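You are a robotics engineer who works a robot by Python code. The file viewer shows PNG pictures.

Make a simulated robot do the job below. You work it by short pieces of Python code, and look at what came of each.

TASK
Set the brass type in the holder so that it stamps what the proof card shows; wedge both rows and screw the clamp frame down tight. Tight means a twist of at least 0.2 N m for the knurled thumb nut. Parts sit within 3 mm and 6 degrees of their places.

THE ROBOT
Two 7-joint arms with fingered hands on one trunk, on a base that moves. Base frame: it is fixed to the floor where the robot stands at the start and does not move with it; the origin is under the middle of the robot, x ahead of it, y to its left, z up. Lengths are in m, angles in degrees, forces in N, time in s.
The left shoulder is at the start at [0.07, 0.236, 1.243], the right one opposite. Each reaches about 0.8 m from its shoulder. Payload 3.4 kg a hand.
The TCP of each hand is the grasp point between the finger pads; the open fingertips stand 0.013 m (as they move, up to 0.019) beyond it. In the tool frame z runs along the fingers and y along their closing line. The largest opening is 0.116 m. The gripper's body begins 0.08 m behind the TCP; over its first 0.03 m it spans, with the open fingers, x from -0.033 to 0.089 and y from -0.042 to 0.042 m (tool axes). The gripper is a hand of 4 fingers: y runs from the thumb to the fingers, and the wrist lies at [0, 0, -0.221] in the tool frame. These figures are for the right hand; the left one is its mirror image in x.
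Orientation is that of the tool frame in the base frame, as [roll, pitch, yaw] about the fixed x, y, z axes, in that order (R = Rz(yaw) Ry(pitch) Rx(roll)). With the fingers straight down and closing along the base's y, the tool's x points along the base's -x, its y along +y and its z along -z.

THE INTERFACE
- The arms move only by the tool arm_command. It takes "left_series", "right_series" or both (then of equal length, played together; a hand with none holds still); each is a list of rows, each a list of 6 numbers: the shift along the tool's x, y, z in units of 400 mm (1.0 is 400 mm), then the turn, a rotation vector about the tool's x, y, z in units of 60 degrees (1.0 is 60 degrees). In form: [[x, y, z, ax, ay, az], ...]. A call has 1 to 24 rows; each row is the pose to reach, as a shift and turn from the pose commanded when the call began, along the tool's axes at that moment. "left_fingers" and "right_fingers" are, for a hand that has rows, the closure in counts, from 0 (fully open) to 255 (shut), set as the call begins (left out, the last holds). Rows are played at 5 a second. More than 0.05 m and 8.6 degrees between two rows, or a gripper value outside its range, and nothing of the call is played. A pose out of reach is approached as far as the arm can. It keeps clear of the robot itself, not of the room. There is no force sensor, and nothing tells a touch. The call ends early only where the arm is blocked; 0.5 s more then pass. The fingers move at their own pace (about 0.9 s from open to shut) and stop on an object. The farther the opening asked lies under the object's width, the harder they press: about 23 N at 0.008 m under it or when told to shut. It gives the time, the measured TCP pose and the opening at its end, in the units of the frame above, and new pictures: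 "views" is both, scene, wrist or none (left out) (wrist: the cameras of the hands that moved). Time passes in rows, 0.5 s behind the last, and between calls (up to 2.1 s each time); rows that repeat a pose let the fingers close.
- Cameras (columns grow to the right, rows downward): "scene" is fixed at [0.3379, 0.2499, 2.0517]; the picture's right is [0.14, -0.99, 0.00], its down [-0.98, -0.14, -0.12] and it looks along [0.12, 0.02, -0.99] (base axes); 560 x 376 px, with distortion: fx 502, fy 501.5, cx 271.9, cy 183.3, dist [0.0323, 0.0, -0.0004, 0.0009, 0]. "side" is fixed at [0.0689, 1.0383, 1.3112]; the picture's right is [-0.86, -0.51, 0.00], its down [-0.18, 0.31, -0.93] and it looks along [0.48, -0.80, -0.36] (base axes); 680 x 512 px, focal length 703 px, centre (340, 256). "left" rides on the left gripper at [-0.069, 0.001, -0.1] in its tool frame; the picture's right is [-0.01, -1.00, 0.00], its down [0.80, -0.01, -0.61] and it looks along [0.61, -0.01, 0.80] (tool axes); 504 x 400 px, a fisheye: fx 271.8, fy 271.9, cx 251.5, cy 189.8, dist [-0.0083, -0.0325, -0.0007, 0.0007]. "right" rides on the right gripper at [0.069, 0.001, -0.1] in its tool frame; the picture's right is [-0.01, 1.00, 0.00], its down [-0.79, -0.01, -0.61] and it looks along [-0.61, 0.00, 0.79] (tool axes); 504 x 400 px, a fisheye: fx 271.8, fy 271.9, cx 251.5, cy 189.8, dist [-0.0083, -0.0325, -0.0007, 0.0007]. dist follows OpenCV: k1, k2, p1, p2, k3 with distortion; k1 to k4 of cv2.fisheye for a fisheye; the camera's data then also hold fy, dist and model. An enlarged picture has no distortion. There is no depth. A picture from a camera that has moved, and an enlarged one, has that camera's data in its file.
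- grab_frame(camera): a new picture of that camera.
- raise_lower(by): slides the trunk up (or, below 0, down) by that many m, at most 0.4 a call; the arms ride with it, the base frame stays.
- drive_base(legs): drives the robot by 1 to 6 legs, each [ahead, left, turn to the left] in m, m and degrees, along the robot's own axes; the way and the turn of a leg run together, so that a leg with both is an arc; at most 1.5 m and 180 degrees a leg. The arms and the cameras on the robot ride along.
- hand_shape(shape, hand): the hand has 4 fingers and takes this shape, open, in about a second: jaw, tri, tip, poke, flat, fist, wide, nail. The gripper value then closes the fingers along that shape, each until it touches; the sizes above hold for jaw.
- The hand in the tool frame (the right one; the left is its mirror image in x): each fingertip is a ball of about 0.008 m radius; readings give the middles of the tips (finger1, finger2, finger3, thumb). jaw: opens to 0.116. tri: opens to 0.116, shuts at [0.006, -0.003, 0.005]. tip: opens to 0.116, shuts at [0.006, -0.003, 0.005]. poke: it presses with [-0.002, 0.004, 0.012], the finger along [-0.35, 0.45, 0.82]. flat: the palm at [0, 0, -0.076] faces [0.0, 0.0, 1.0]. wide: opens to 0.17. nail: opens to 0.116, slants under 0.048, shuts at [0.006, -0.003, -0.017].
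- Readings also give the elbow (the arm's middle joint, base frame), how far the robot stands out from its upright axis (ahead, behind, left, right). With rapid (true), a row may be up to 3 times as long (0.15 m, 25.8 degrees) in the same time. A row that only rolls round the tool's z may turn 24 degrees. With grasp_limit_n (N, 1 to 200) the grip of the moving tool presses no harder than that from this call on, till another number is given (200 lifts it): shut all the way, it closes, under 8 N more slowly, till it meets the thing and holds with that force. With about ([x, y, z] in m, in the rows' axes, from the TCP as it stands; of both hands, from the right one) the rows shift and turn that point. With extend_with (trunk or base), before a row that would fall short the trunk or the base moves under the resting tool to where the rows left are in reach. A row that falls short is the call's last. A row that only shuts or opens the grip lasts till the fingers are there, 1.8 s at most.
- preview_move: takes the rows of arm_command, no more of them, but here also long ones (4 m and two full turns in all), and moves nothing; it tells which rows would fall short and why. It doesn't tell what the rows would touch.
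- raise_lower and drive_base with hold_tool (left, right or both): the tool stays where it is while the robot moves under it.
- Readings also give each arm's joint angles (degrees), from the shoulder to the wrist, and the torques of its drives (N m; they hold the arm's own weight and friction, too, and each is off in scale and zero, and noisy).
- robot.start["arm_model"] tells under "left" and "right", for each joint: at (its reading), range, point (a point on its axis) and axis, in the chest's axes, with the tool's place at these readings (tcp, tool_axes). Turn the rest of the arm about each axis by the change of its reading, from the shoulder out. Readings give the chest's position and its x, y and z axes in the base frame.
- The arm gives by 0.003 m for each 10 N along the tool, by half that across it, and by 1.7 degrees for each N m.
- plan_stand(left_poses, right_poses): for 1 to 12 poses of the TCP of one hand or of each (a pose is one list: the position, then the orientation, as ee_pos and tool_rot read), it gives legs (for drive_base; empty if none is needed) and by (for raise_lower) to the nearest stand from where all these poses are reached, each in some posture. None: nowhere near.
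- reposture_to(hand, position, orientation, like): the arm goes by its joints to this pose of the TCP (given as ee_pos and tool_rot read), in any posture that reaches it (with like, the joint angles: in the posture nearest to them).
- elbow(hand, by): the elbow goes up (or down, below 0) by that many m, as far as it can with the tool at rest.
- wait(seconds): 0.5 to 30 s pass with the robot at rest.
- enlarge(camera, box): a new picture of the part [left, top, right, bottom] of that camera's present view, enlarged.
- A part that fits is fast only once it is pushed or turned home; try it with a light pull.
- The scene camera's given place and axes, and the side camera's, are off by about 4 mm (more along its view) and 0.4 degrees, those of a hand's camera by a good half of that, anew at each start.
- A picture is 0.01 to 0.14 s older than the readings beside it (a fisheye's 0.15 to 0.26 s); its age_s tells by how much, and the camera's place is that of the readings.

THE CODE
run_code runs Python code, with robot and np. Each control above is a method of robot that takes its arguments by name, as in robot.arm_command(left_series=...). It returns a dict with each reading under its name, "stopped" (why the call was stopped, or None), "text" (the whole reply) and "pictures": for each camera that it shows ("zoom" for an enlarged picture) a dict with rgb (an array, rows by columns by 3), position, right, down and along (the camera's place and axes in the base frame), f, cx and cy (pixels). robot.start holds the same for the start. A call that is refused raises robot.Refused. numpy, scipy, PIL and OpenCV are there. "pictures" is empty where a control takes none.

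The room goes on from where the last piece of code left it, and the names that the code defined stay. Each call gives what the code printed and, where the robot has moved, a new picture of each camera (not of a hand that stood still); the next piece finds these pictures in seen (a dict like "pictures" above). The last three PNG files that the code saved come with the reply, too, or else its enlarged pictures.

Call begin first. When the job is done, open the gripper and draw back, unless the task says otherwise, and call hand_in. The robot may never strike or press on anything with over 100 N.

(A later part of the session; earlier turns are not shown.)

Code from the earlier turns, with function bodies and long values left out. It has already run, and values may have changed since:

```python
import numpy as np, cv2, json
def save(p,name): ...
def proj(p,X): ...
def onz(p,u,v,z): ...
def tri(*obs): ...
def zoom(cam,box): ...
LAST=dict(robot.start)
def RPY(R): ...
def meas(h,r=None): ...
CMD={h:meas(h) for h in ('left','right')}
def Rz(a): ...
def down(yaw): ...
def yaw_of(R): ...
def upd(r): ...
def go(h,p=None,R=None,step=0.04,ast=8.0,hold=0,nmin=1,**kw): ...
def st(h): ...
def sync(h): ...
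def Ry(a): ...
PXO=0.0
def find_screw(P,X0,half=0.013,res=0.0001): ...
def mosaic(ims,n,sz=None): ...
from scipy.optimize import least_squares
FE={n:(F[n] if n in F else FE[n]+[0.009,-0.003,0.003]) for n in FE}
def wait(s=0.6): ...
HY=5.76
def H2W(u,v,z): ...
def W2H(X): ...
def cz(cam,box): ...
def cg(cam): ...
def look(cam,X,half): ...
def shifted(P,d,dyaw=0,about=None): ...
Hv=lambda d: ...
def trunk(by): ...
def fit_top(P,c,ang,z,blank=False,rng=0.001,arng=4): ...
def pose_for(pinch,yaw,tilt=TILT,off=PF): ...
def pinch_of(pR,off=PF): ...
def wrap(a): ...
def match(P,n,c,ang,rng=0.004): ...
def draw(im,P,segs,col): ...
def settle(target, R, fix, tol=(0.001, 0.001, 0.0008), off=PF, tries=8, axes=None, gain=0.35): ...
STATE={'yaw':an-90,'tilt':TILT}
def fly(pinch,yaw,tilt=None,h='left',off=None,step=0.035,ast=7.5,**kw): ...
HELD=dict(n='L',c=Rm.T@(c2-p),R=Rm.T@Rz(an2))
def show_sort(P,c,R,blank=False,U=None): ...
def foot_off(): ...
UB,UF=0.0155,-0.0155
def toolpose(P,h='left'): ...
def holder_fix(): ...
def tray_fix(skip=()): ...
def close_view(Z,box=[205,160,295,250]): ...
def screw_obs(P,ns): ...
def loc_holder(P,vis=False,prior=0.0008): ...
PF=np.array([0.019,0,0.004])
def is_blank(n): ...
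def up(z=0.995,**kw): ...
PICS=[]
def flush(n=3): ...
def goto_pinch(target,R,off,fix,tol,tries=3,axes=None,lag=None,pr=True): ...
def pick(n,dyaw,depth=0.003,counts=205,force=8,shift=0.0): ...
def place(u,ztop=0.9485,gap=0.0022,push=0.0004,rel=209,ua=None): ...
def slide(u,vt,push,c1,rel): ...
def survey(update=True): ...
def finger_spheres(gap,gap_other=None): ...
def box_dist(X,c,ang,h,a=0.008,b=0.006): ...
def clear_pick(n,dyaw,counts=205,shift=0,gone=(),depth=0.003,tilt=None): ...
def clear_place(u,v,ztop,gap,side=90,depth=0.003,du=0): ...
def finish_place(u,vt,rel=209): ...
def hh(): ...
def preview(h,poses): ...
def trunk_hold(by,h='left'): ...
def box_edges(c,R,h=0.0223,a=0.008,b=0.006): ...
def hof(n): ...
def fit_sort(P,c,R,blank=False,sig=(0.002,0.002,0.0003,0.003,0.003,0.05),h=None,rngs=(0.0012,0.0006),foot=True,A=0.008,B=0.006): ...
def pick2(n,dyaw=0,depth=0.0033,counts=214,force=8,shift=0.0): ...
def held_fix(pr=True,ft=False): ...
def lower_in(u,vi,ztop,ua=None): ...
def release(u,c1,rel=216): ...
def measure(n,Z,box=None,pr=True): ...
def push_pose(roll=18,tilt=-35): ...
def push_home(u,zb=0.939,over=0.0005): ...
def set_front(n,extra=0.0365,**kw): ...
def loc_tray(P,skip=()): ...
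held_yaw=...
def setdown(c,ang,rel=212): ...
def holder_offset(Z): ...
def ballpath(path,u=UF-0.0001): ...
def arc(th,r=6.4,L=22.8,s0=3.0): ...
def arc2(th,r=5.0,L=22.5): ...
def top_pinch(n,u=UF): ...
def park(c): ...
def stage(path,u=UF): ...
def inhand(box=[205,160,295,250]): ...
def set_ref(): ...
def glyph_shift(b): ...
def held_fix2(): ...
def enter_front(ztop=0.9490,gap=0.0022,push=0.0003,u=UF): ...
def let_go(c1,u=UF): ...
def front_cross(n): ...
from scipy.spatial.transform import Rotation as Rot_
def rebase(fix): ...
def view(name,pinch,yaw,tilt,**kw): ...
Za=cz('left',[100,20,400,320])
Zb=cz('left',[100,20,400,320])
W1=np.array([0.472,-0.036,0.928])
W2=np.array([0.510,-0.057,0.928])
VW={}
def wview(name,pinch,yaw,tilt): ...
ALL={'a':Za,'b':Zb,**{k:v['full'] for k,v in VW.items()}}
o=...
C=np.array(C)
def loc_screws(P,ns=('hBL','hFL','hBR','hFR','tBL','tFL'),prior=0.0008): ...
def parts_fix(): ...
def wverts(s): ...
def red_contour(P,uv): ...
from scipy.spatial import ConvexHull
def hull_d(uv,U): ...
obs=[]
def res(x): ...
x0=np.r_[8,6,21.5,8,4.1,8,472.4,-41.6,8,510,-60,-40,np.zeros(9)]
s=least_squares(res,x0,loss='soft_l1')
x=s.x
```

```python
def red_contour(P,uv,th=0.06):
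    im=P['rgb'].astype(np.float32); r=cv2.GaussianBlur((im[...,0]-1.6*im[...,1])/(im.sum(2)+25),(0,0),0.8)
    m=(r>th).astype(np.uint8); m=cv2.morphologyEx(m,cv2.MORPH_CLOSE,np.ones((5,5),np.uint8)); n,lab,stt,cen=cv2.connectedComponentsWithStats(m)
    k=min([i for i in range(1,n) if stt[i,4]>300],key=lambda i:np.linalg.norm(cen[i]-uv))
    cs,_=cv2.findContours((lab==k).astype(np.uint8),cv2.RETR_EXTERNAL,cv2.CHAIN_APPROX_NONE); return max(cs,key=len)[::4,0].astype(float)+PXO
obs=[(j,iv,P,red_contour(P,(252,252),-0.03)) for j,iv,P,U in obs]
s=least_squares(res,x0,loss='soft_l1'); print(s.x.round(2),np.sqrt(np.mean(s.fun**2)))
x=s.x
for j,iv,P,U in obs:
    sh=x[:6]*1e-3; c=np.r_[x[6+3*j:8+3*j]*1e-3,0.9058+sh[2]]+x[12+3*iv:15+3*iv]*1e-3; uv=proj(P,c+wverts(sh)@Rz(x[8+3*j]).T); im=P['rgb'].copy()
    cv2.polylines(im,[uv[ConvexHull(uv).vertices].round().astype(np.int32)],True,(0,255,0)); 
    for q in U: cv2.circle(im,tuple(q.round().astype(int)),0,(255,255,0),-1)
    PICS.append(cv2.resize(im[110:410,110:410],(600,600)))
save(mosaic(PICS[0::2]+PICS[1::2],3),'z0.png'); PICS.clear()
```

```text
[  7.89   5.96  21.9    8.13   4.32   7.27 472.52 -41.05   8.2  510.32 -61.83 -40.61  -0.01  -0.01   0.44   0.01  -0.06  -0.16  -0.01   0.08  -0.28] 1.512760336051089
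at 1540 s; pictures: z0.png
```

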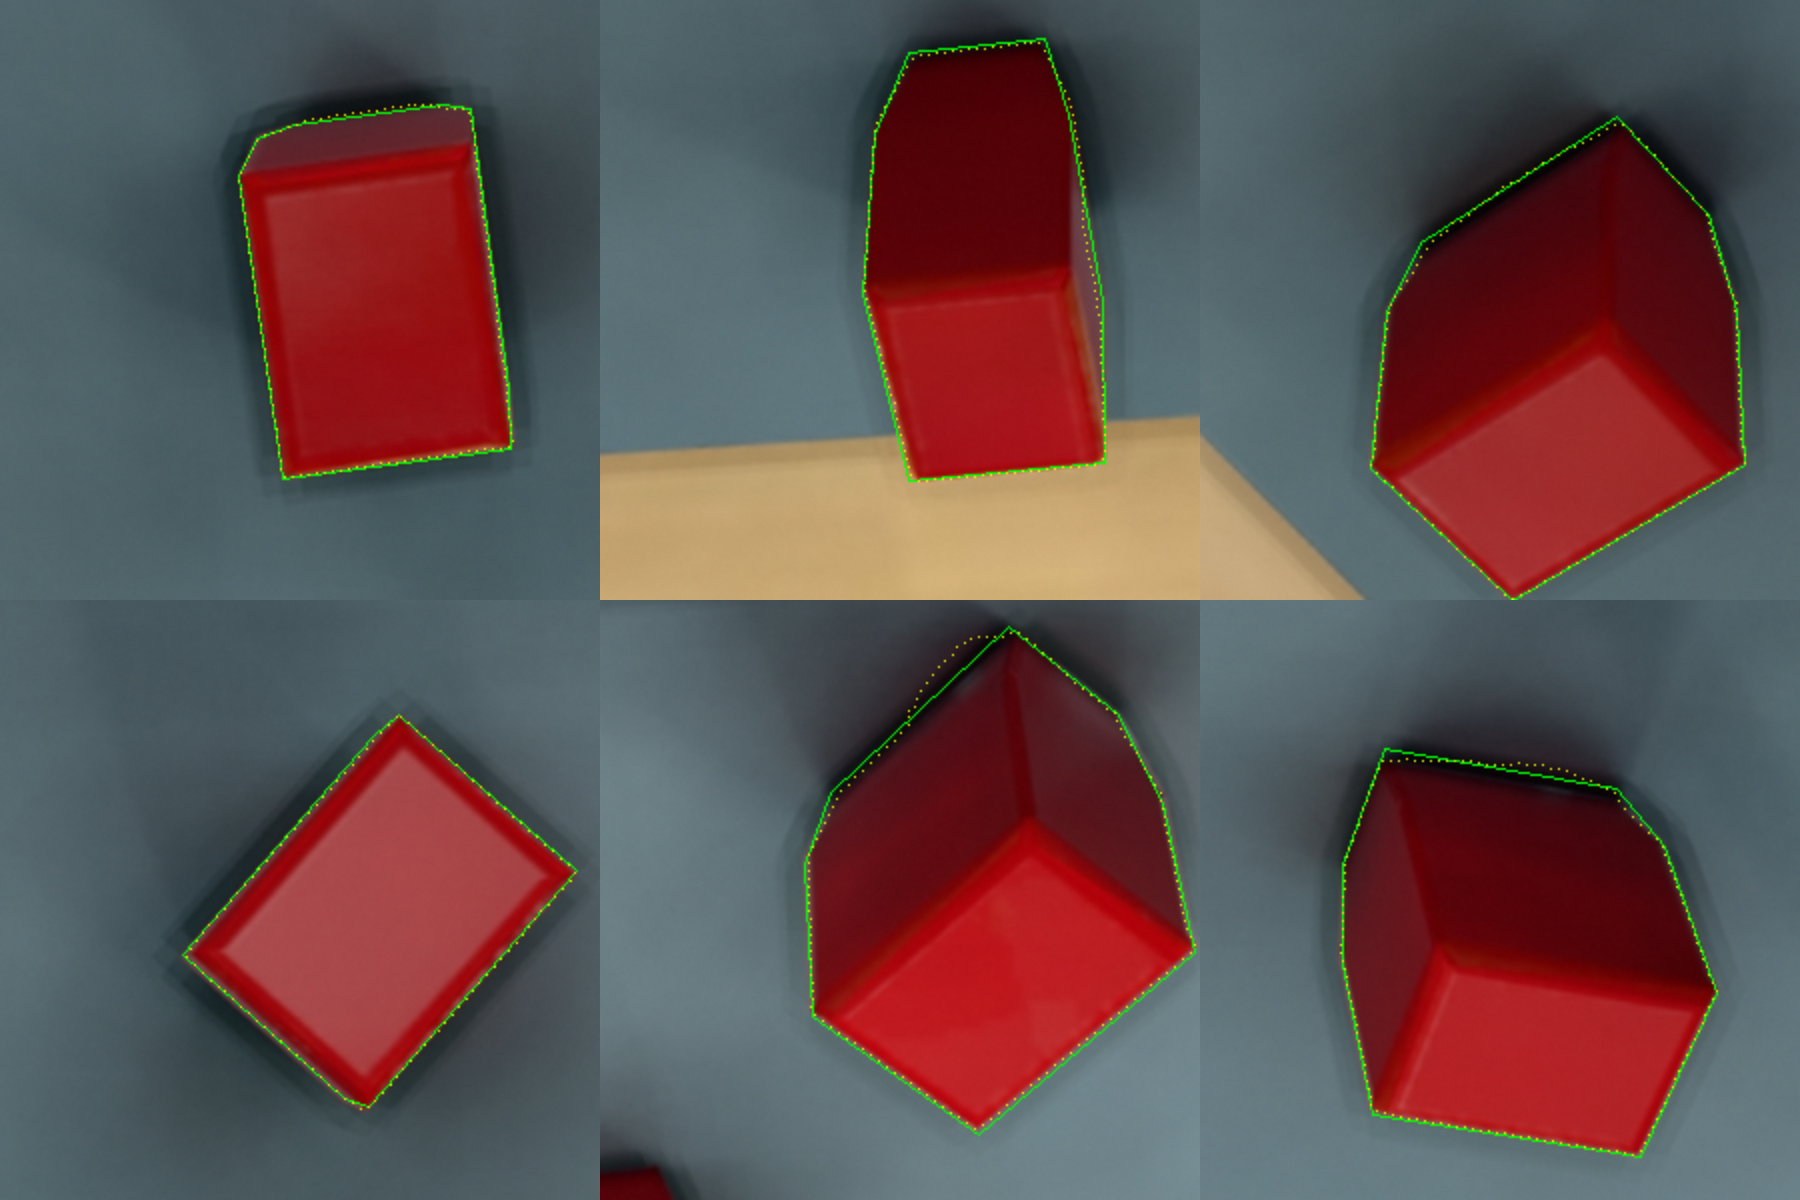

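```python
WS=np.array([7.9,6.0,21.9,8.1,4.3,7.3])*1e-3
WED={'w1':[np.array([0.47252,-0.04105,0.9277]),8.2],'w2':[np.array([0.51032,-0.06183,0.9277]),-40.6]}
Pb=shifted(Zb,loc_screws(Zb)[0]); Po=[o for o in obs if o[0]==1 and o[1]==1][0][2]
print(tri((Pb,218,204),(Po,61,107)))
for w,tl in (('w1',-9),('w1',-28),('w2',-33)):
    c,an=WED[w]; ps=[pose_for(c+[0,0,0.05],an+90,tl),pose_for(c,an+90,tl)]; preview('left',ps)
save(VW['obl2']['full'],'z0.png'); save(VW['top']['full'],'z1.png')
```

```text
(array([ 0.5363, -0.0375,  0.9332]), [0.0003364682937245488, 0.0003364682937245742])
every row is in reach
left fingertips at the last pose, as now bent (base frame): [[0.404, -0.014, 0.932], [0.409, -0.051, 0.926], [0.54, -0.032, 0.926], [0.534, 0.005, 0.932]]
left hand would fall short: row 2 (row 2: the arm would meet the robot's body; short by 0.047 m and 2.0 degrees; the last pose is in reach with the trunk moved by -0.1 m; with extend_with the robot looks for a place from which the rows are in reach)
left fingertips at the last pose, as now bent (base frame): [[0.404, -0.018, 0.944], [0.409, -0.051, 0.926], [0.54, -0.032, 0.926], [0.535, 0.001, 0.944]]
left hand would fall short: row 2 (row 2: the arm would meet the robot's body; short by 0.03 m and 0.0 degrees; the last pose is in reach with the trunk moved by -0.15 m; with extend_with the robot looks for a place from which the rows are in reach)
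left fingertips at the last pose, as now bent (base frame): [[0.483, 0.004, 0.947], [0.462, -0.02, 0.926], [0.562, -0.106, 0.926], [0.583, -0.081, 0.947]]
at 1540 s; pictures: scene, side, z0.png, z1.png
```

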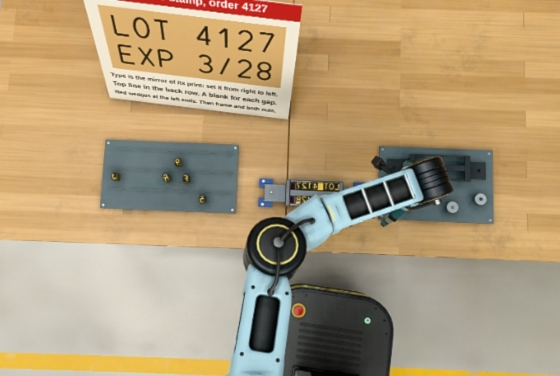

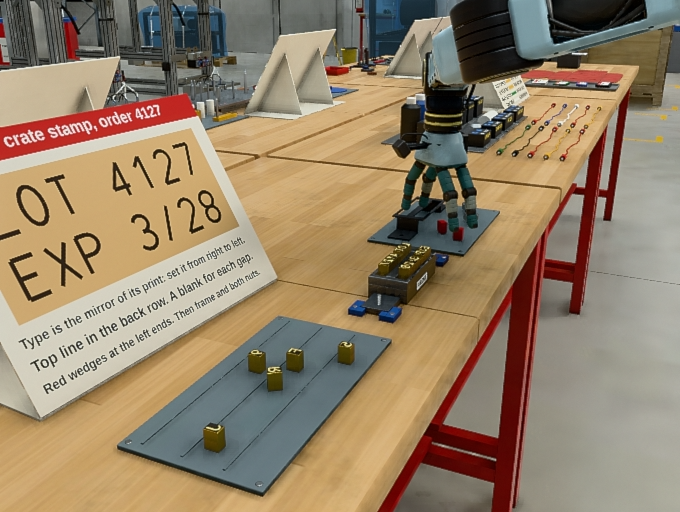

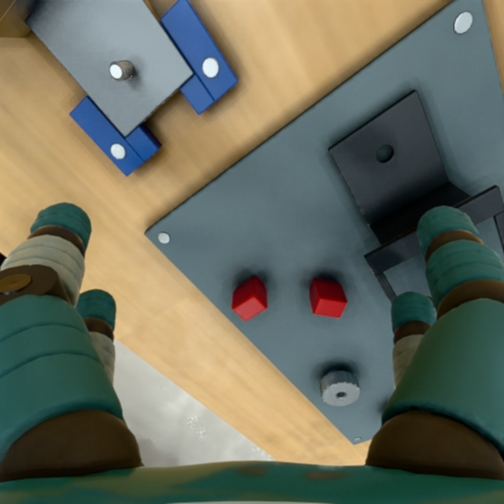

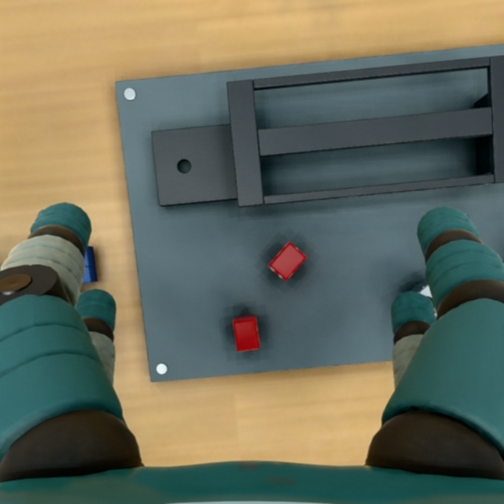

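```python
up(1.03); 
r=upd(robot.drive_base(legs=[[0,-0.2,0]])); print(r['text'][:900])
sync('left'); sync('right'); STATE['yaw']=yaw_of(CMD['left'][1]); print(STATE)
fly([0.49,-0.04,1.0],45,-20); st('left')
p,Rm,Z,info=parts_fix(); print(info,Hv(p-CMD['left'][0]),Hv(p-meas('left')[0]))
P=cz('left',[100,10,400,310])
for n in ['hBR','hFR','tBL','tFL','tBR','tFR']:
    uv=proj(P,FE[n])[0]
    if 10<uv[0]<494 and 10<uv[1]<494:
        u2,sc,rad,vis,X=find_screw(P,FE[n],half=0.013); print(n,round(sc),Hv(X-FE[n]))
```

```text
clock: 1543.3
left_ee_pos: [0.4948, -0.2025, 1.0346]
left_tool_rot: [-180.0, 0.1, -120.1]
left_finger_gap: 0.1153
left_shape: jaw
left_fingertips: [[-0.0186, 0.0658, 0.0052], [0.0191, 0.0663, 0.0052], [0.0192, -0.0661, 0.0045], [-0.0196, -0.0657, 0.0046]]
left_joint angles: [79.6, 10.8, -90.9, 75.4, -99.5, 84.7, 35.3]
left_joint torques: [10.04, -1.87, 5.53, 1.67, 0.0, 0.06, 0.07]
left_elbow: [0.3385, 0.0606, 1.2906]
right_ee_pos: [0.3006, -0.5521, 1.2543]
right_tool_rot: [-179.9, -0.1, 179.8]
right_finger_gap: 0.1157
right_shape: jaw
right_fingertips: [[0.0193, 0.0663, 0.0051], [-0.0192, 0.066, 0.0042], [-0.0192, -0.0657, 0.0049], [0.0191, -0.0662, 0.0049]]
right_joint angles: [113.3, 94.8, -82.8, 131.3, 109.6, -113.8, -49.6]
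right_joint torques: [3.37, -3.42, 2.95, -1.37, -0.1, -0.15, 0.19]
right_elbow: [0.0745, -0.7116, 1.344]
trunk travel left (down, up): [-0.847, 0.093]
robot x, y, 
{'yaw': np.float64(59.90000000000001), 'tilt': 0}
left t 1545.0 pos [ 0.5012 -0.0301  1.0113] yaw 45.2 err [-0.5 -1.8  1. ] [-0.1  0.1  0.2] gap 0.1153 J [83.1, 36.1, -102.7, 100.9, -117.5, 82.6, 25.7]
{'n': 4, 'res': 0.2} [ 0.27 -2.    0.22] [ 0.95  0.2  -0.82]
hBR 89 [ 0.   -1.46  0.  ]
hFR 87 [ 0.32 -1.29  0.  ]
tBL 73 [ 0.01 -1.36  0.  ]
tFL 57 [ 0.02 -1.26  0.  ]
tFR 1 [-8.7   1.93  0.  ]
at 1545 s; pictures: scene, right, left, side, 3111_zoom.png, 3112_zoom.png
```

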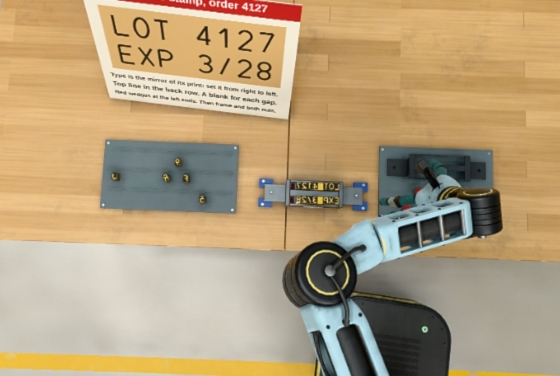

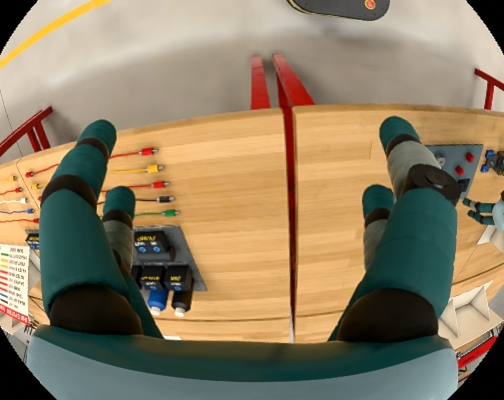

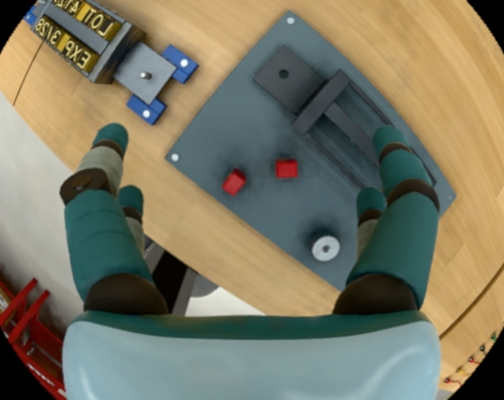

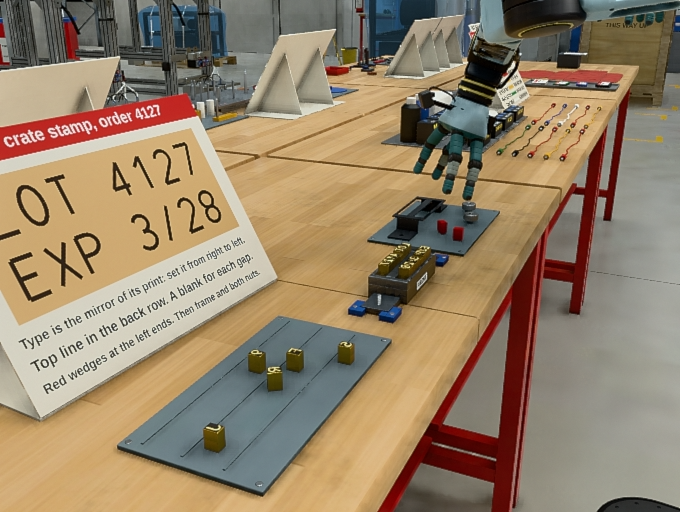

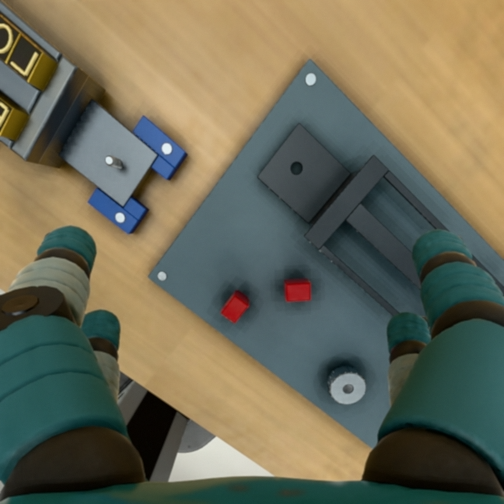

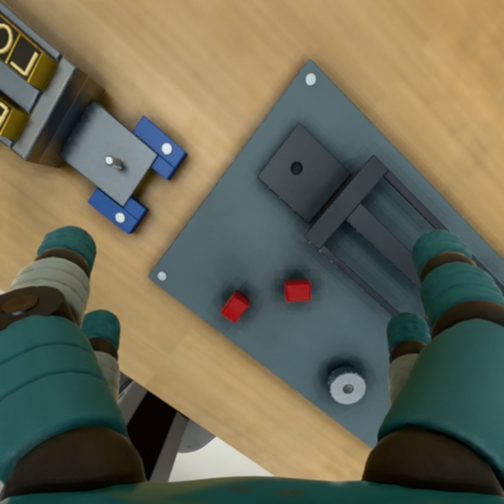

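```python
def fit_wedge(P,c,R,sig=(2,2,0.1,0.01,0.01,4)):
    uv=proj(P,c-R[:,2]*0.008)[0]; U=red_contour(P,uv,-0.03); sig=np.array(sig,float)
    def mk(x): return c+R@x[:3]*1e-3,R@Rot_.from_rotvec(np.radians(x[3:])).as_matrix()
    def res(x):
        c1,R1=mk(x); return np.r_[hull_d(proj(P,c1+wverts(WS)@R1.T),U),3*x/sig]
    x=least_squares(res,np.zeros(6),loss='soft_l1').x
    s=least_squares(lambda x:np.r_[np.clip(res(x)[:-6],-3,3),res(x)[-6:]],x); c1,R1=mk(s.x)
    im=P['rgb'].copy(); uv=proj(P,c1+wverts(WS)@R1.T); cv2.polylines(im,[uv[ConvexHull(uv).vertices].round().astype(np.int32),uv[[0,1,3,2]].round().astype(np.int32)],True,(0,255,0))
    return c1,R1,dict(x=s.x.round(2),inl=round(float((np.abs(s.fun[:-6])<2).mean()),2)),im
_hof=hof; _hh=hh
def hof(n): return 0.0219 if n[0]=='w' else _hof(n)
def hh(): return hof(HELD['n'])
def pick_wedge(w,tilt,depth=0.002,counts=200,force=8):
    c,an=WED[w]; yaw=an+90
    up(); fly(np.r_[c[:2],0.995],yaw,tilt,fingers=counts); fly(c+[0,0,0.016],yaw,step=0.015)
    p,Rm,Z,info=parts_fix(); b=close_view(Z); c1,R1,inf,im=fit_wedge(b,c,Rz(an)); print(info,inf); PICS.append(im)
    if inf['inl']<0.6: raise RuntimeError('wedge not where expected')
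    an1=an+inf['x'][5]; yaw=an1+90; R=down(yaw)@Ry(tilt); STATE['yaw']=yaw
    st8={}
    def fix():
        wait(0.5); b=cz('left',[205,160,295,250]); c2,R2,inf,im=fit_wedge(b,c1,Rz(an1),sig=(2,2,1,0.01,0.01,0.5))
        Z=cz('left',[100,10,400,310]); dd,info=loc_screws(Z); d2=c1-c2
        d=np.r_[d2[:2],0]+np.array([0,0,dd[2]])*0.0
        b2=shifted(b,[0,0,dd[2]]); c2,R2,inf,im=fit_wedge(b2,c1,Rz(an1),sig=(2,2,0.3,0.01,0.01,0.5)); d=np.array([0,0,dd[2]])+c1-c2
        Z=shifted(Z,d); p,R=toolpose(Z); st8['im']=im; return p,R,Z,(info,inf,(dd*1000).round(1),(d*1000).round(1))
    p,Rm,Z,ea=goto_pinch(c1-[0,0,depth],R,PF,fix,(0.0009,0.0009,0.0006),axes=Rz(yaw),lag=0.7*(p-CMD['left'][0]),tries=5); PICS.append(st8['im'])
    go('left',fingers=255,grasp_limit_n=force,hold=1); wait(0.5); ft=LAST['left_fingertips']; ym=(ft[1][1]+ft[2][1])/2; print(ft[1:3])
    cc=Rm.T@(c1-p); cc[1]=ym; HELD.update(n=w,c=cc,R=Rm.T@Rz(an1))
    go('left',CMD['left'][0]+[0,0,0.025],step=0.006); wait(0.5)
    b=cz('left',[205,160,295,250]); p,Rm=toolpose(b); c3,R3,inf,im=fit_wedge(b,p+Rm@HELD['c'],Rm@HELD['R'],sig=(1,1,0.3,2,0.7,2)); PICS.append(im); print(inf)
    if inf['inl']<0.45 or np.abs(inf['x'][:3]).max()>1.2: raise RuntimeError('grip doubtful')
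    HELD.update(c=Rm.T@(c3-p),R=Rm.T@R3); print(HELD['c']-PF); up()
try: pick_wedge('w2',-33)
finally: flush(3)
```

```text
{'n': 3, 'res': 0.14} {'x': array([ 0.18, -0.12,  0.01, -0.  ,  0.  , -0.65]), 'inl': 0.92}
   err [ 0.5  0.2 -0.5] tries 2 ({'n': 3, 'res': 0.13}, {'x': array([ 0.11,  0.01,  0.18, -0.  , -0.  ,  0.23]), 'inl': 0.73}, array([-0.1,  0.3,  0.1]), array([-0.1,  0.1, -0. ]))
[[0.0185, 0.0127, 0.0043], [0.0193, -0.0137, 0.0038]]
{'x': array([-0.2 , -0.29, -0.02, -1.19,  0.05, -0.38]), 'inl': 0.61}
[-0.0007 -0.0003 -0.0025]
at 1557 s; pictures: scene, left, side, z0.png
```

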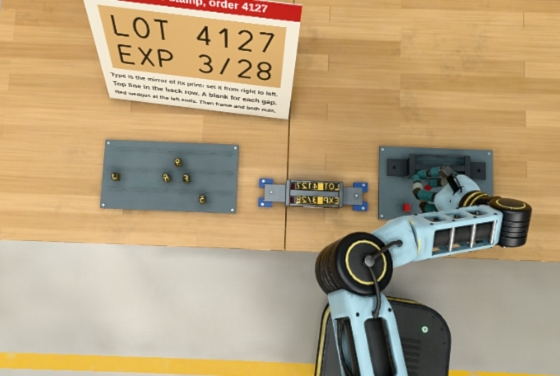

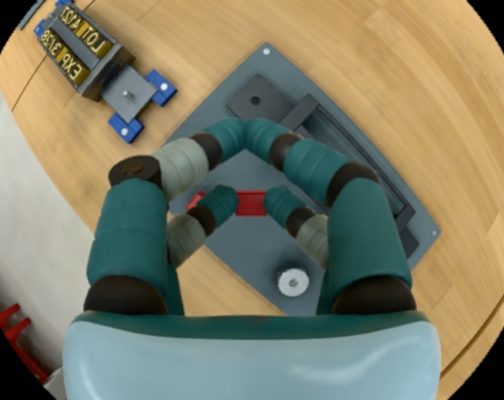

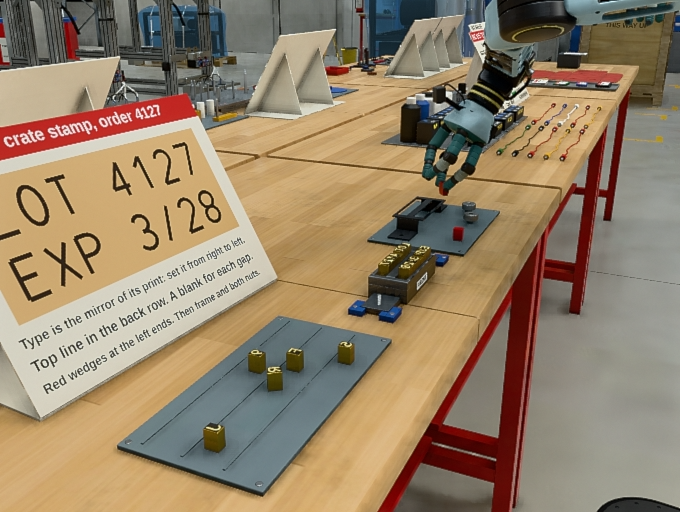

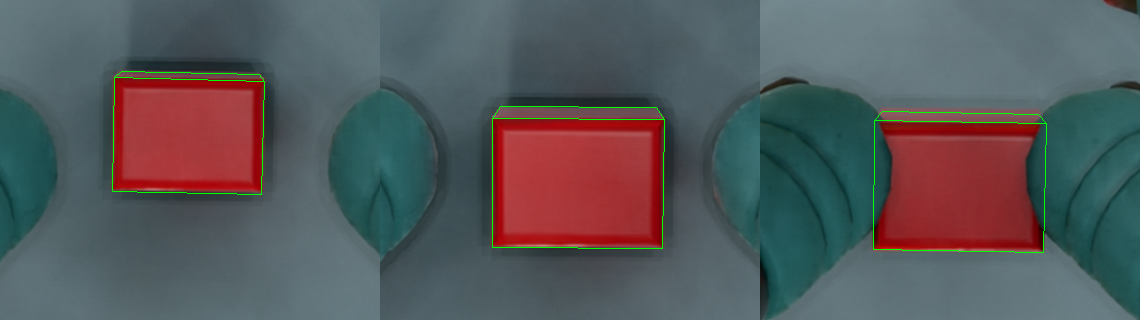

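```python
def wedge_fix(sig=(1,1,0.2,0.01,0.01,1)):
    p,Rm,Z,info=holder_fix(); b=close_view(Z); c0=p+Rm@HELD['c']; c1,R1,inf,im=fit_wedge(b,c0,Rm@HELD['R'],sig=sig)
    print('   top',(W2H(c0)*1000).round(1),'rpy',RPY(Rz(-HY)@Rm@HELD['R']).round(1),inf,'lag',Hv(p-CMD['left'][0]),info); return p,Rm,im,c0,inf
def wedge_in(u,v):
    yaw=HY+held_yaw(); print('yaw',yaw-HY)
    fly(H2W(u,v,0.995),yaw,step=0.02); fly(H2W(u,v,0.976),yaw); R=CMD['left'][1]; off=foot_off(); st('left')
    p,Rm,im,c0,inf=wedge_fix()
    p,Rm,Z,ea=goto_pinch(H2W(u,v,0.949),R,off,holder_fix,(0.0006,0.0006,0.002),axes=Rz(HY),lag=0.7*(p-CMD['left'][0]),tries=5); PICS.append(close_view(Z,[180,130,320,270])['rgb'])
    lag0=p-CMD['left'][0]
    for z1 in [0.941,0.9355,0.9315,0.928,0.9252]:
        f=W2H(p+Rm@off); d=np.array([u,v,z1])-f; d[:2]*=0.5
        go('left',CMD['left'][0]+Rz(HY)@d,step=0.002)
        p,Rm,im,c0,inf=wedge_fix()
        if z1 in (0.9355,0.928,0.9252): PICS.append(im)
        if (p-CMD['left'][0]-lag0)[2]>0.002 or np.abs(inf['x'][:2]).max()>1: PICS.append(im); print('resistance'); break
    return p,Rm
try: p,Rm=wedge_in(UB,0.0482)
finally: flush(3)
```

```text
yaw 90.534227481411
left t 1561.0 pos [0.4841 0.228  0.9883] yaw 96.3 err [ 1.  -4.  -1.4] [-0.2  0.1 -0. ] gap 0.001 J [79.8, 53.7, -105.9, 85.8, -119.2, 88.5, 46.1]
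   top [ 16.6  44.5 977.8] rpy [-1.3 -0.2 -0.1] {'x': array([ 0.26,  0.62,  0.  ,  0.  ,  0.  , -1.45]), 'inl': 0.12} lag [ 0.84 -2.91 -0.69] {'n': 74.0, 'nend': 206.0}
   err [-0.1 -0.   0.4] tries 1 {'n': 72.0, 'nend': 207.0}
   top [ 15.3  48.3 963.4] rpy [-1.4 -0.1 -0.1] {'x': array([-0.26, -0.17,  0.  , -0.  ,  0.  ,  1.35]), 'inl': 0.24} lag [ 0.49 -2.45  0.4 ] {'n': 75.0, 'nend': 212.0}
   top [ 14.7  48.4 957.1] rpy [-1.2 -0.1 -0. ] {'x': array([-0.16, -0.3 ,  0.01, -0.  , -0.  ,  0.4 ]), 'inl': 0.28} lag [-0.16 -2.58  0.16] {'n': 57.0, 'nend': 212.0}
   top [ 15.9  50.1 953.5] rpy [-1.3 -0.1 -0.1] {'x': array([-0.15,  0.22,  0.3 ,  0.  ,  0.  ,  1.08]), 'inl': 0.42} lag [ 0.58 -0.98  0.25] {'n': 47.0, 'nend': 212.0}
   top [ 16.1  49.4 951.2] rpy [-1.4 -0.1 -0.1] {'x': array([0.03, 0.17, 0.22, 0.  , 0.  , 0.72]), 'inl': 0.5} lag [ 0.98 -0.95  1.51] {'n': 50.0, 'nend': 213.0}
   top [ 15.1  48.9 947. ] rpy [-1.4 -0.1 -0.1] {'x': array([ 0.1 , -0.06,  0.04, -0.  , -0.  ,  0.43]), 'inl': 0.34} lag [ 0.32 -1.09  1.41] {'n': 46.0, 'nend': 213.0}
at 1570 s; pictures: scene, left, side, z0.png
```

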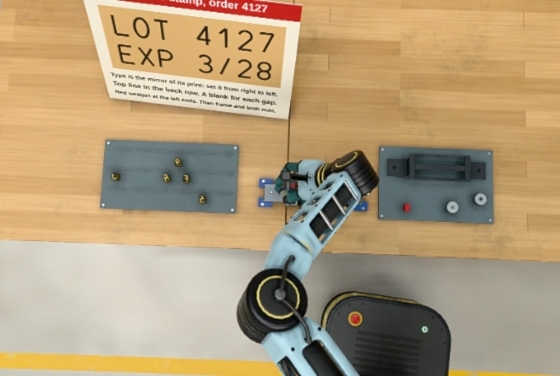

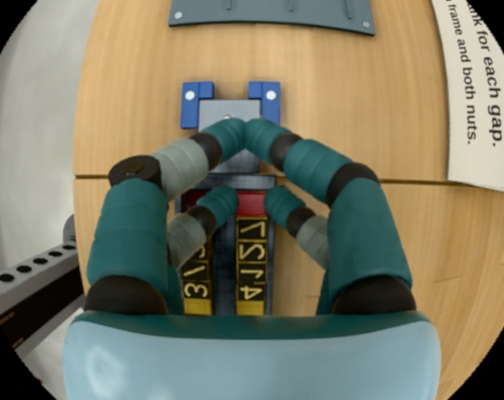

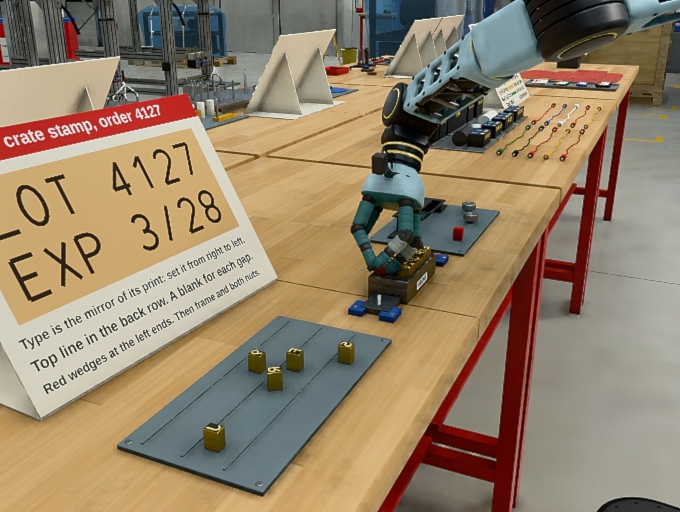

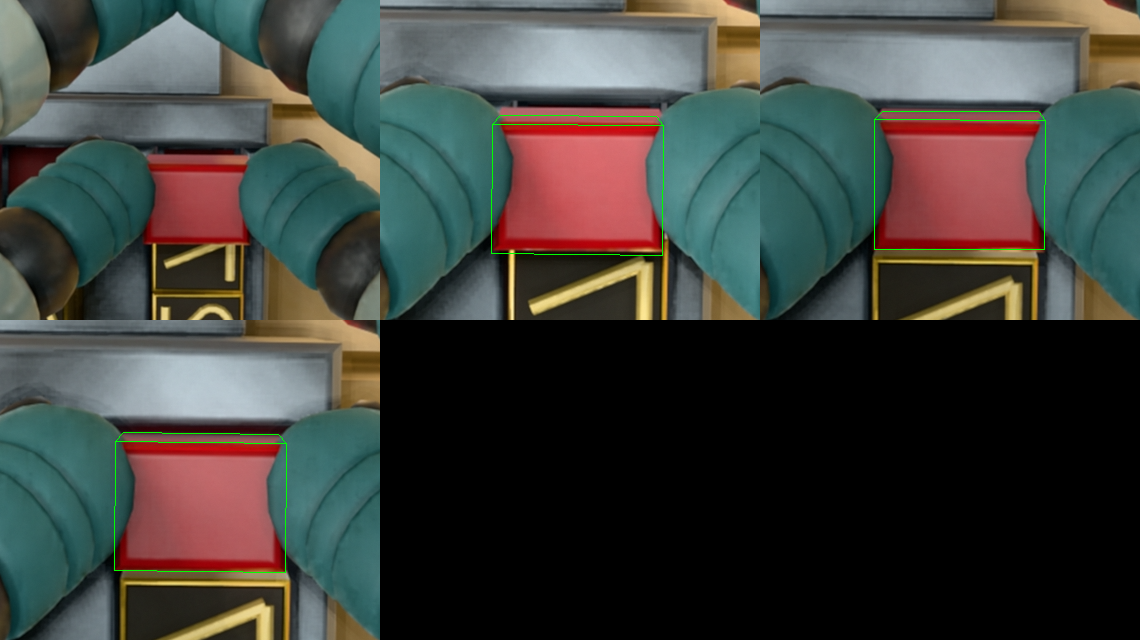

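```python
go('left',CMD['left'][0]+Rz(HY)@[0.0003,-0.0005,-0.0018],step=0.001); p,Rm,im,c0,inf=wedge_fix(); PICS.append(im)
go('left',fingers=255,grasp_limit_n=2,hold=1); go('left',fingers=214,hold=1); wait(0.5); PICS.append(zoom('left',[205,160,295,250])['rgb'])
go('left',CMD['left'][0]+[0,0,0.006],step=0.002); go('left',fingers=200); go('left',CMD['left'][0]+[0,0,0.02],step=0.007)
p,Rm,Z,info=holder_fix(); PICS.append(zoom('left',[190,130,310,250])['rgb']); print(holder_offset(Z))
flush(3)
save(look('side',H2W(0,0.04,0.935),40),'z1.png')
```

```text
top [ 14.9  48.7 946.4] rpy [-1.3 -0.  -0.1] {'x': array([ 0.46, -0.06,  0.03,  0.  , -0.  ,  0.3 ]), 'inl': 0.32} lag [-0.21 -0.85  2.65] {'n': 47.0, 'nend': 212.0}
(2, {'backL': -0.15, 'backR': 0.0, 'frontL': -0.15, 'frontR': -0.6, 'left': -0.35})
at 1578 s; pictures: scene, left, side, z0.png, z1.png
```

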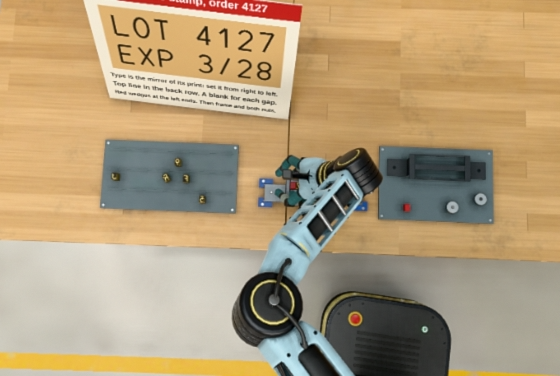

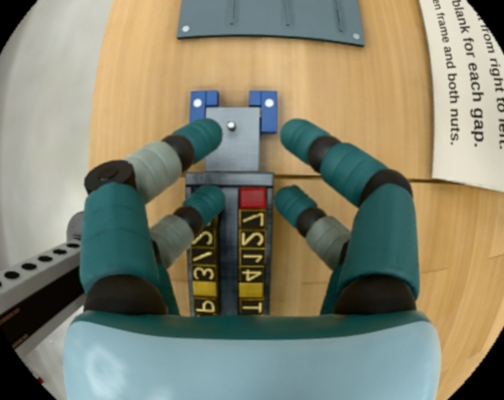

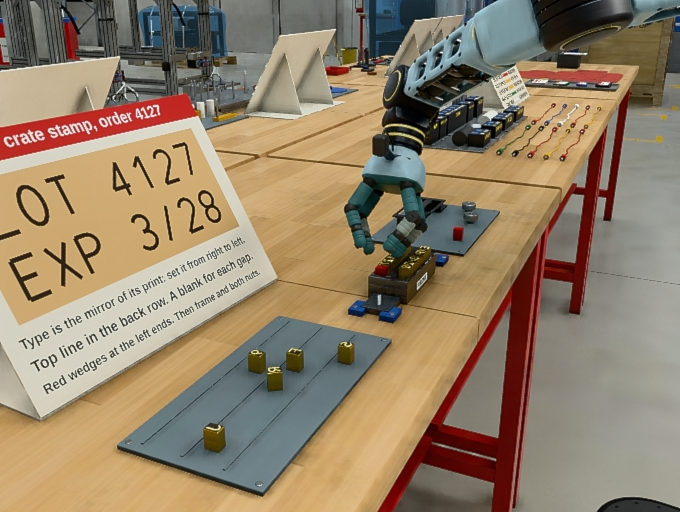

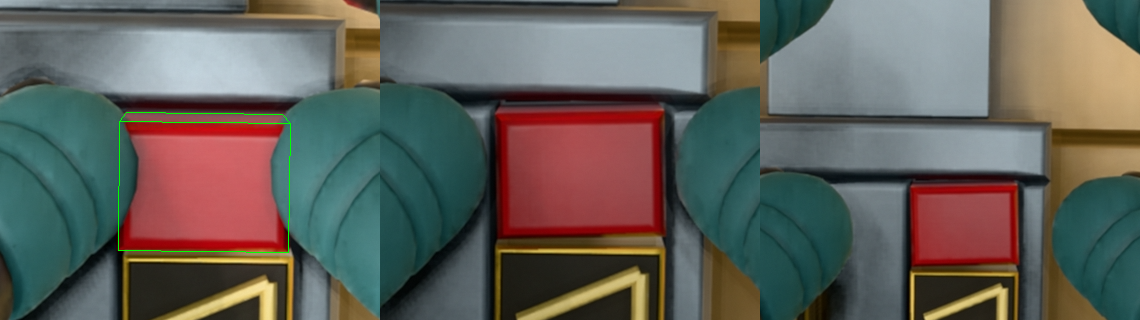

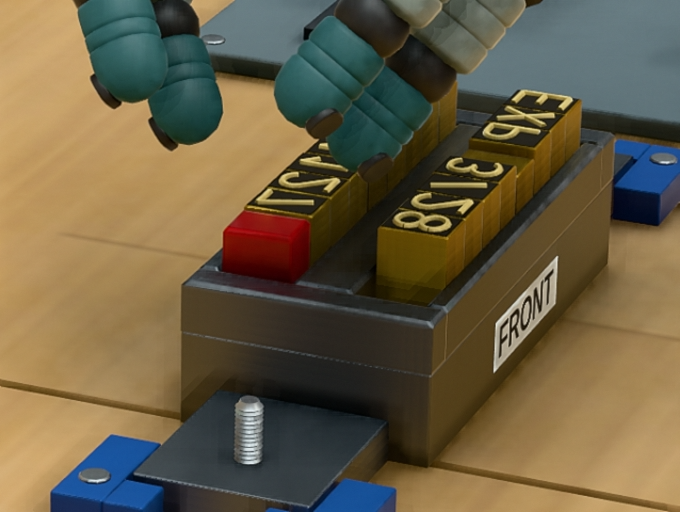

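```python
try:
    up(); rebase(holder_fix)
    pick_wedge('w1',-12,depth=0.0014)
    p,Rm=wedge_in(UF,0.0479)
finally: flush(3)
```

```text
rebase [ 0.   -1.46  1.1 ] [-0.03 -0.03 -0.03] {'n': 114.0, 'nend': 217.0}
{'n': 3, 'res': 0.13} {'x': array([-0.01, -0.02, -0.01, -0.  ,  0.  ,  0.58]), 'inl': 0.77}
   err [-0.6  0.1 -0.3] tries 2 ({'n': 3, 'res': 0.12}, {'x': array([-0.01, -0.16,  0.29, -0.  , -0.  , -0.35]), 'inl': 0.78}, array([-0. ,  0.5, -0.1]), array([-0. ,  0.2, -0.4]))
[[0.0196, 0.0127, 0.0043], [0.0198, -0.0138, 0.004]]
{'x': array([-0.12, -0.19,  0.24, -2.29,  0.15, -0.04]), 'inl': 0.7}
[-0.0008 -0.0004 -0.0018]
yaw 90.1040174021959
left t 1596.4 pos [0.4535 0.2322 0.9841] yaw 95.8 err [ 1.5 -0.4  0.2] [-0.1 -0.1 -0.1] gap 0.0005 J [78.1, 70.9, -98.3, 95.3, -106.5, 77.3, 34.6]
   top [-14.9  48.1 978.1] rpy [-2.5  0.2 -0. ] {'x': array([ 0.01,  0.98, -0.03,  0.  , -0.  , -0.32]), 'inl': 0.19} lag [ 0.2  -0.27  0.14] {'n': 55.0, 'nend': 200.0}
   err [-0.5  0.3 -0.5] tries 2 {'n': 61.0, 'nend': 202.0}
   top [-14.5  48.  962.7] rpy [-2.5  0.1 -0. ] {'x': array([-0.09,  2.19, -0.07,  0.  ,  0.  , -0.08]), 'inl': 0.2} lag [ 0.33 -0.64 -0.24] {'n': 58.0, 'nend': 202.0}
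resistance
at 1600 s; pictures: scene, left, side, z0.png
```

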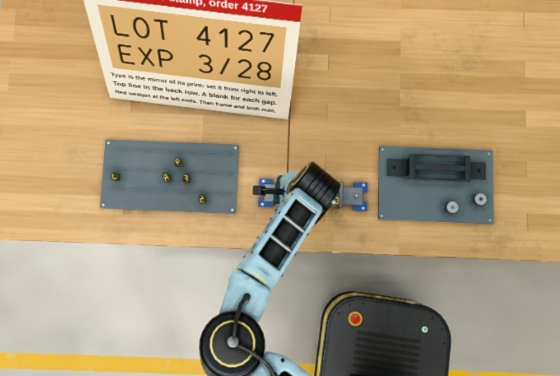

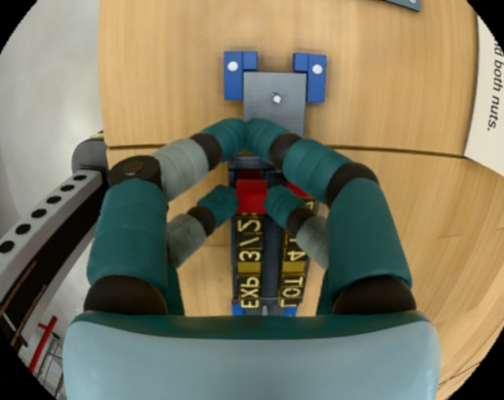

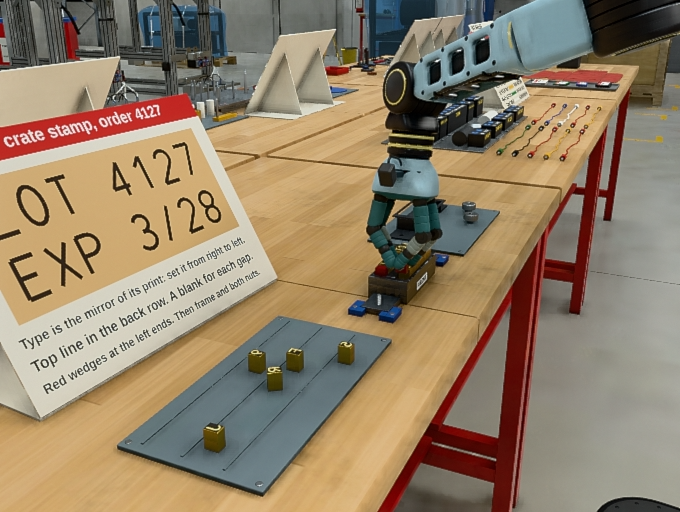

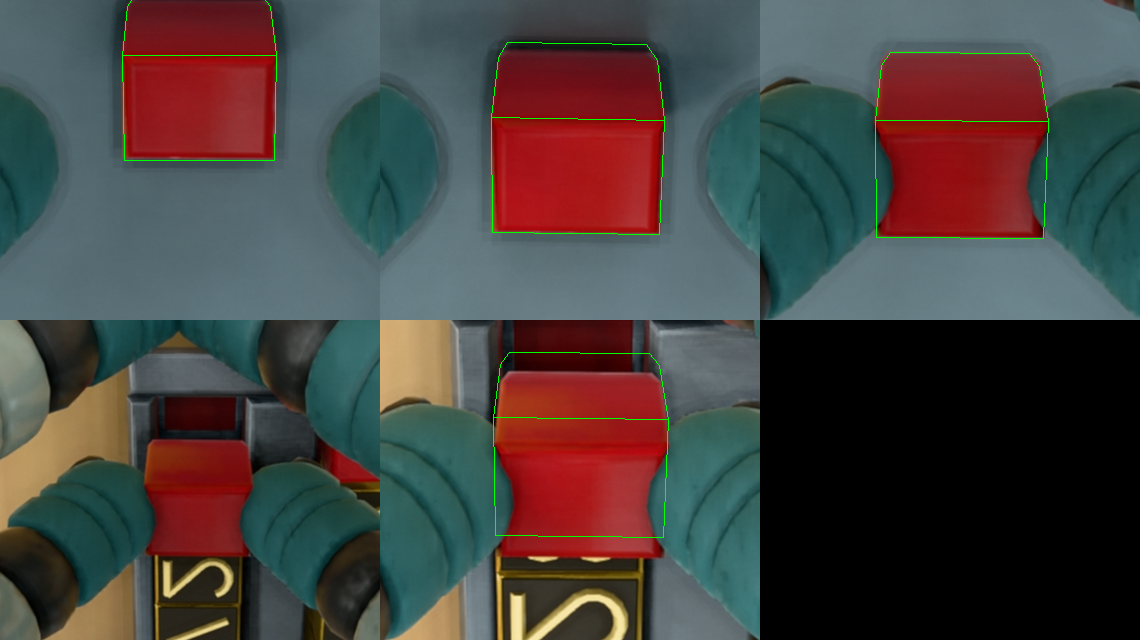

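```python
lag0=p-CMD['left'][0]; u,v=UF+0.0001,0.0480
try:
    for z1 in [0.9575,0.9535,0.950,0.947,0.945]:
        f=W2H(p+Rm@HELD['c']); d=np.array([u,v,z1])-f; d[:2]*=0.6
        go('left',CMD['left'][0]+Rz(HY)@d,step=0.002)
        p,Rm,im,c0,inf=wedge_fix(sig=(.01,.01,.01,.01,.01,.01)); PICS.append(im)
        if (p-CMD['left'][0]-lag0)[2]>0.002: print('resistance'); break
finally: flush(3)
```

```text
top [-15.5  47.5 956.2] rpy [-2.5  0.2 -0. ] {'x': array([-0.  , -0.01,  0.  , -0.  ,  0.  ,  0.  ]), 'inl': 0.19} lag [-0.12 -1.19 -1.53] {'n': 67.0, 'nend': 209.0}
   top [-15.5  48.5 954.3] rpy [-2.6  0.1 -0. ] {'x': array([-0., -0.,  0., -0.,  0.,  0.]), 'inl': 0.2} lag [-0.2  -0.51 -0.73] {'n': 71.0, 'nend': 213.0}
   top [-15.3  49.5 949.6] rpy [-2.6  0.2 -0.1] {'x': array([ 0., -0.,  0.,  0.,  0.,  0.]), 'inl': 0.18} lag [-0.02  0.78 -1.13] {'n': 71.0, 'nend': 213.0}
   top [-15.2  48.5 947. ] rpy [-2.6  0.1 -0.1] {'x': array([-0.,  0.,  0.,  0.,  0.,  0.]), 'inl': 0.47} lag [ 0.08  0.66 -1.18] {'n': 69.0, 'nend': 213.0}
   top [-15.5  47.6 945.8] rpy [-2.5  0.1 -0.1] {'x': array([-0., -0.,  0.,  0.,  0.,  0.]), 'inl': 0.14} lag [-0.05  0.1  -0.31] {'n': 69.0, 'nend': 213.0}
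at 1607 s; pictures: scene, left, side, z0.png
```

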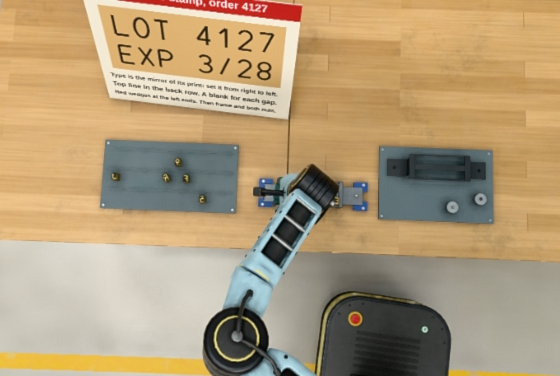

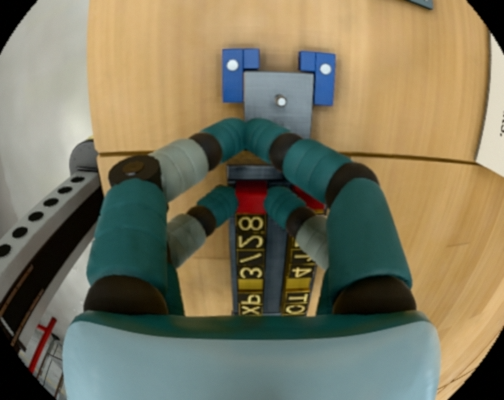

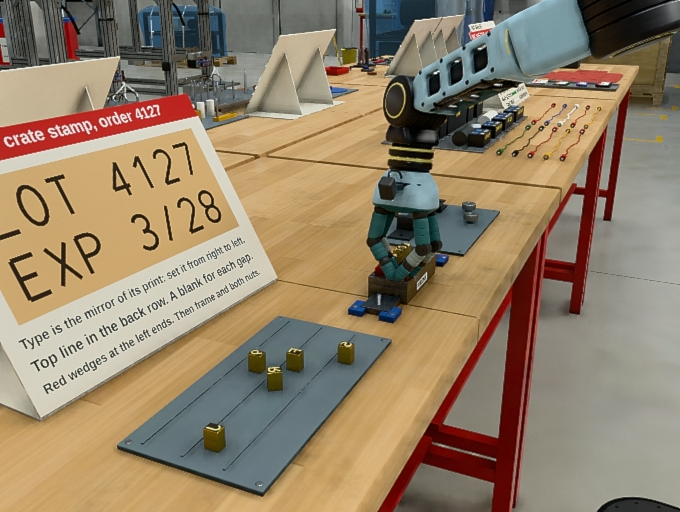

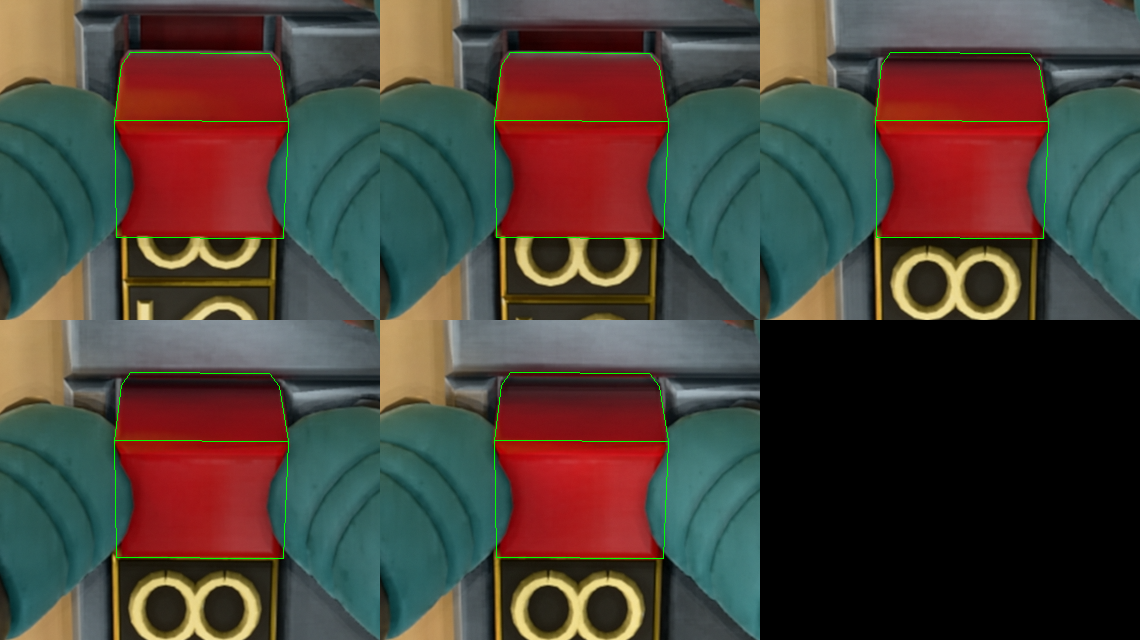

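```python
go('left',CMD['left'][0]+Rz(HY)@[-0.0005,0,0],fingers=255,grasp_limit_n=2,hold=1); go('left',fingers=217,hold=1); wait(0.5)
go('left',CMD['left'][0]+Rz(HY)@[0.0005,0,0.003],step=0.0015); go('left',CMD['left'][0]+[0,0,0.003],step=0.0015); go('left',fingers=205)
go('left',CMD['left'][0]+[0,0,0.03],step=0.007); go('left',fingers=60)
fly(H2W(0,0.03,0.985),HY+90,-33); p,Rm,Z,info=holder_fix(); print(holder_offset(Z))
Ztop=close_view(Z,[200,110,300,210]); save(Ztop,'z0.png')
fly(H2W(0.075,0.03,0.985),HY,10); p,Rm,Z,info=holder_fix(); print(info); uv=proj(cg('left'),H2W(0,0.04,0.94))[0]; Zob=close_view(Z,[uv[0]-45,uv[1]-45,uv[0]+45,uv[1]+45]); save(Zob,'z1.png')
Zs=look('side',H2W(0,0.04,0.935),40); save(Zs,'z2.png')
```

```text
(2, {'backL': -0.2, 'backR': -0.15, 'frontL': 0.1, 'frontR': -0.05, 'left': -0.15, 'right': 0.23})
{'n': 9.0, 'nend': 109.0}
at 1621 s; pictures: scene, left, side, z0.png, z1.png, z2.png
```

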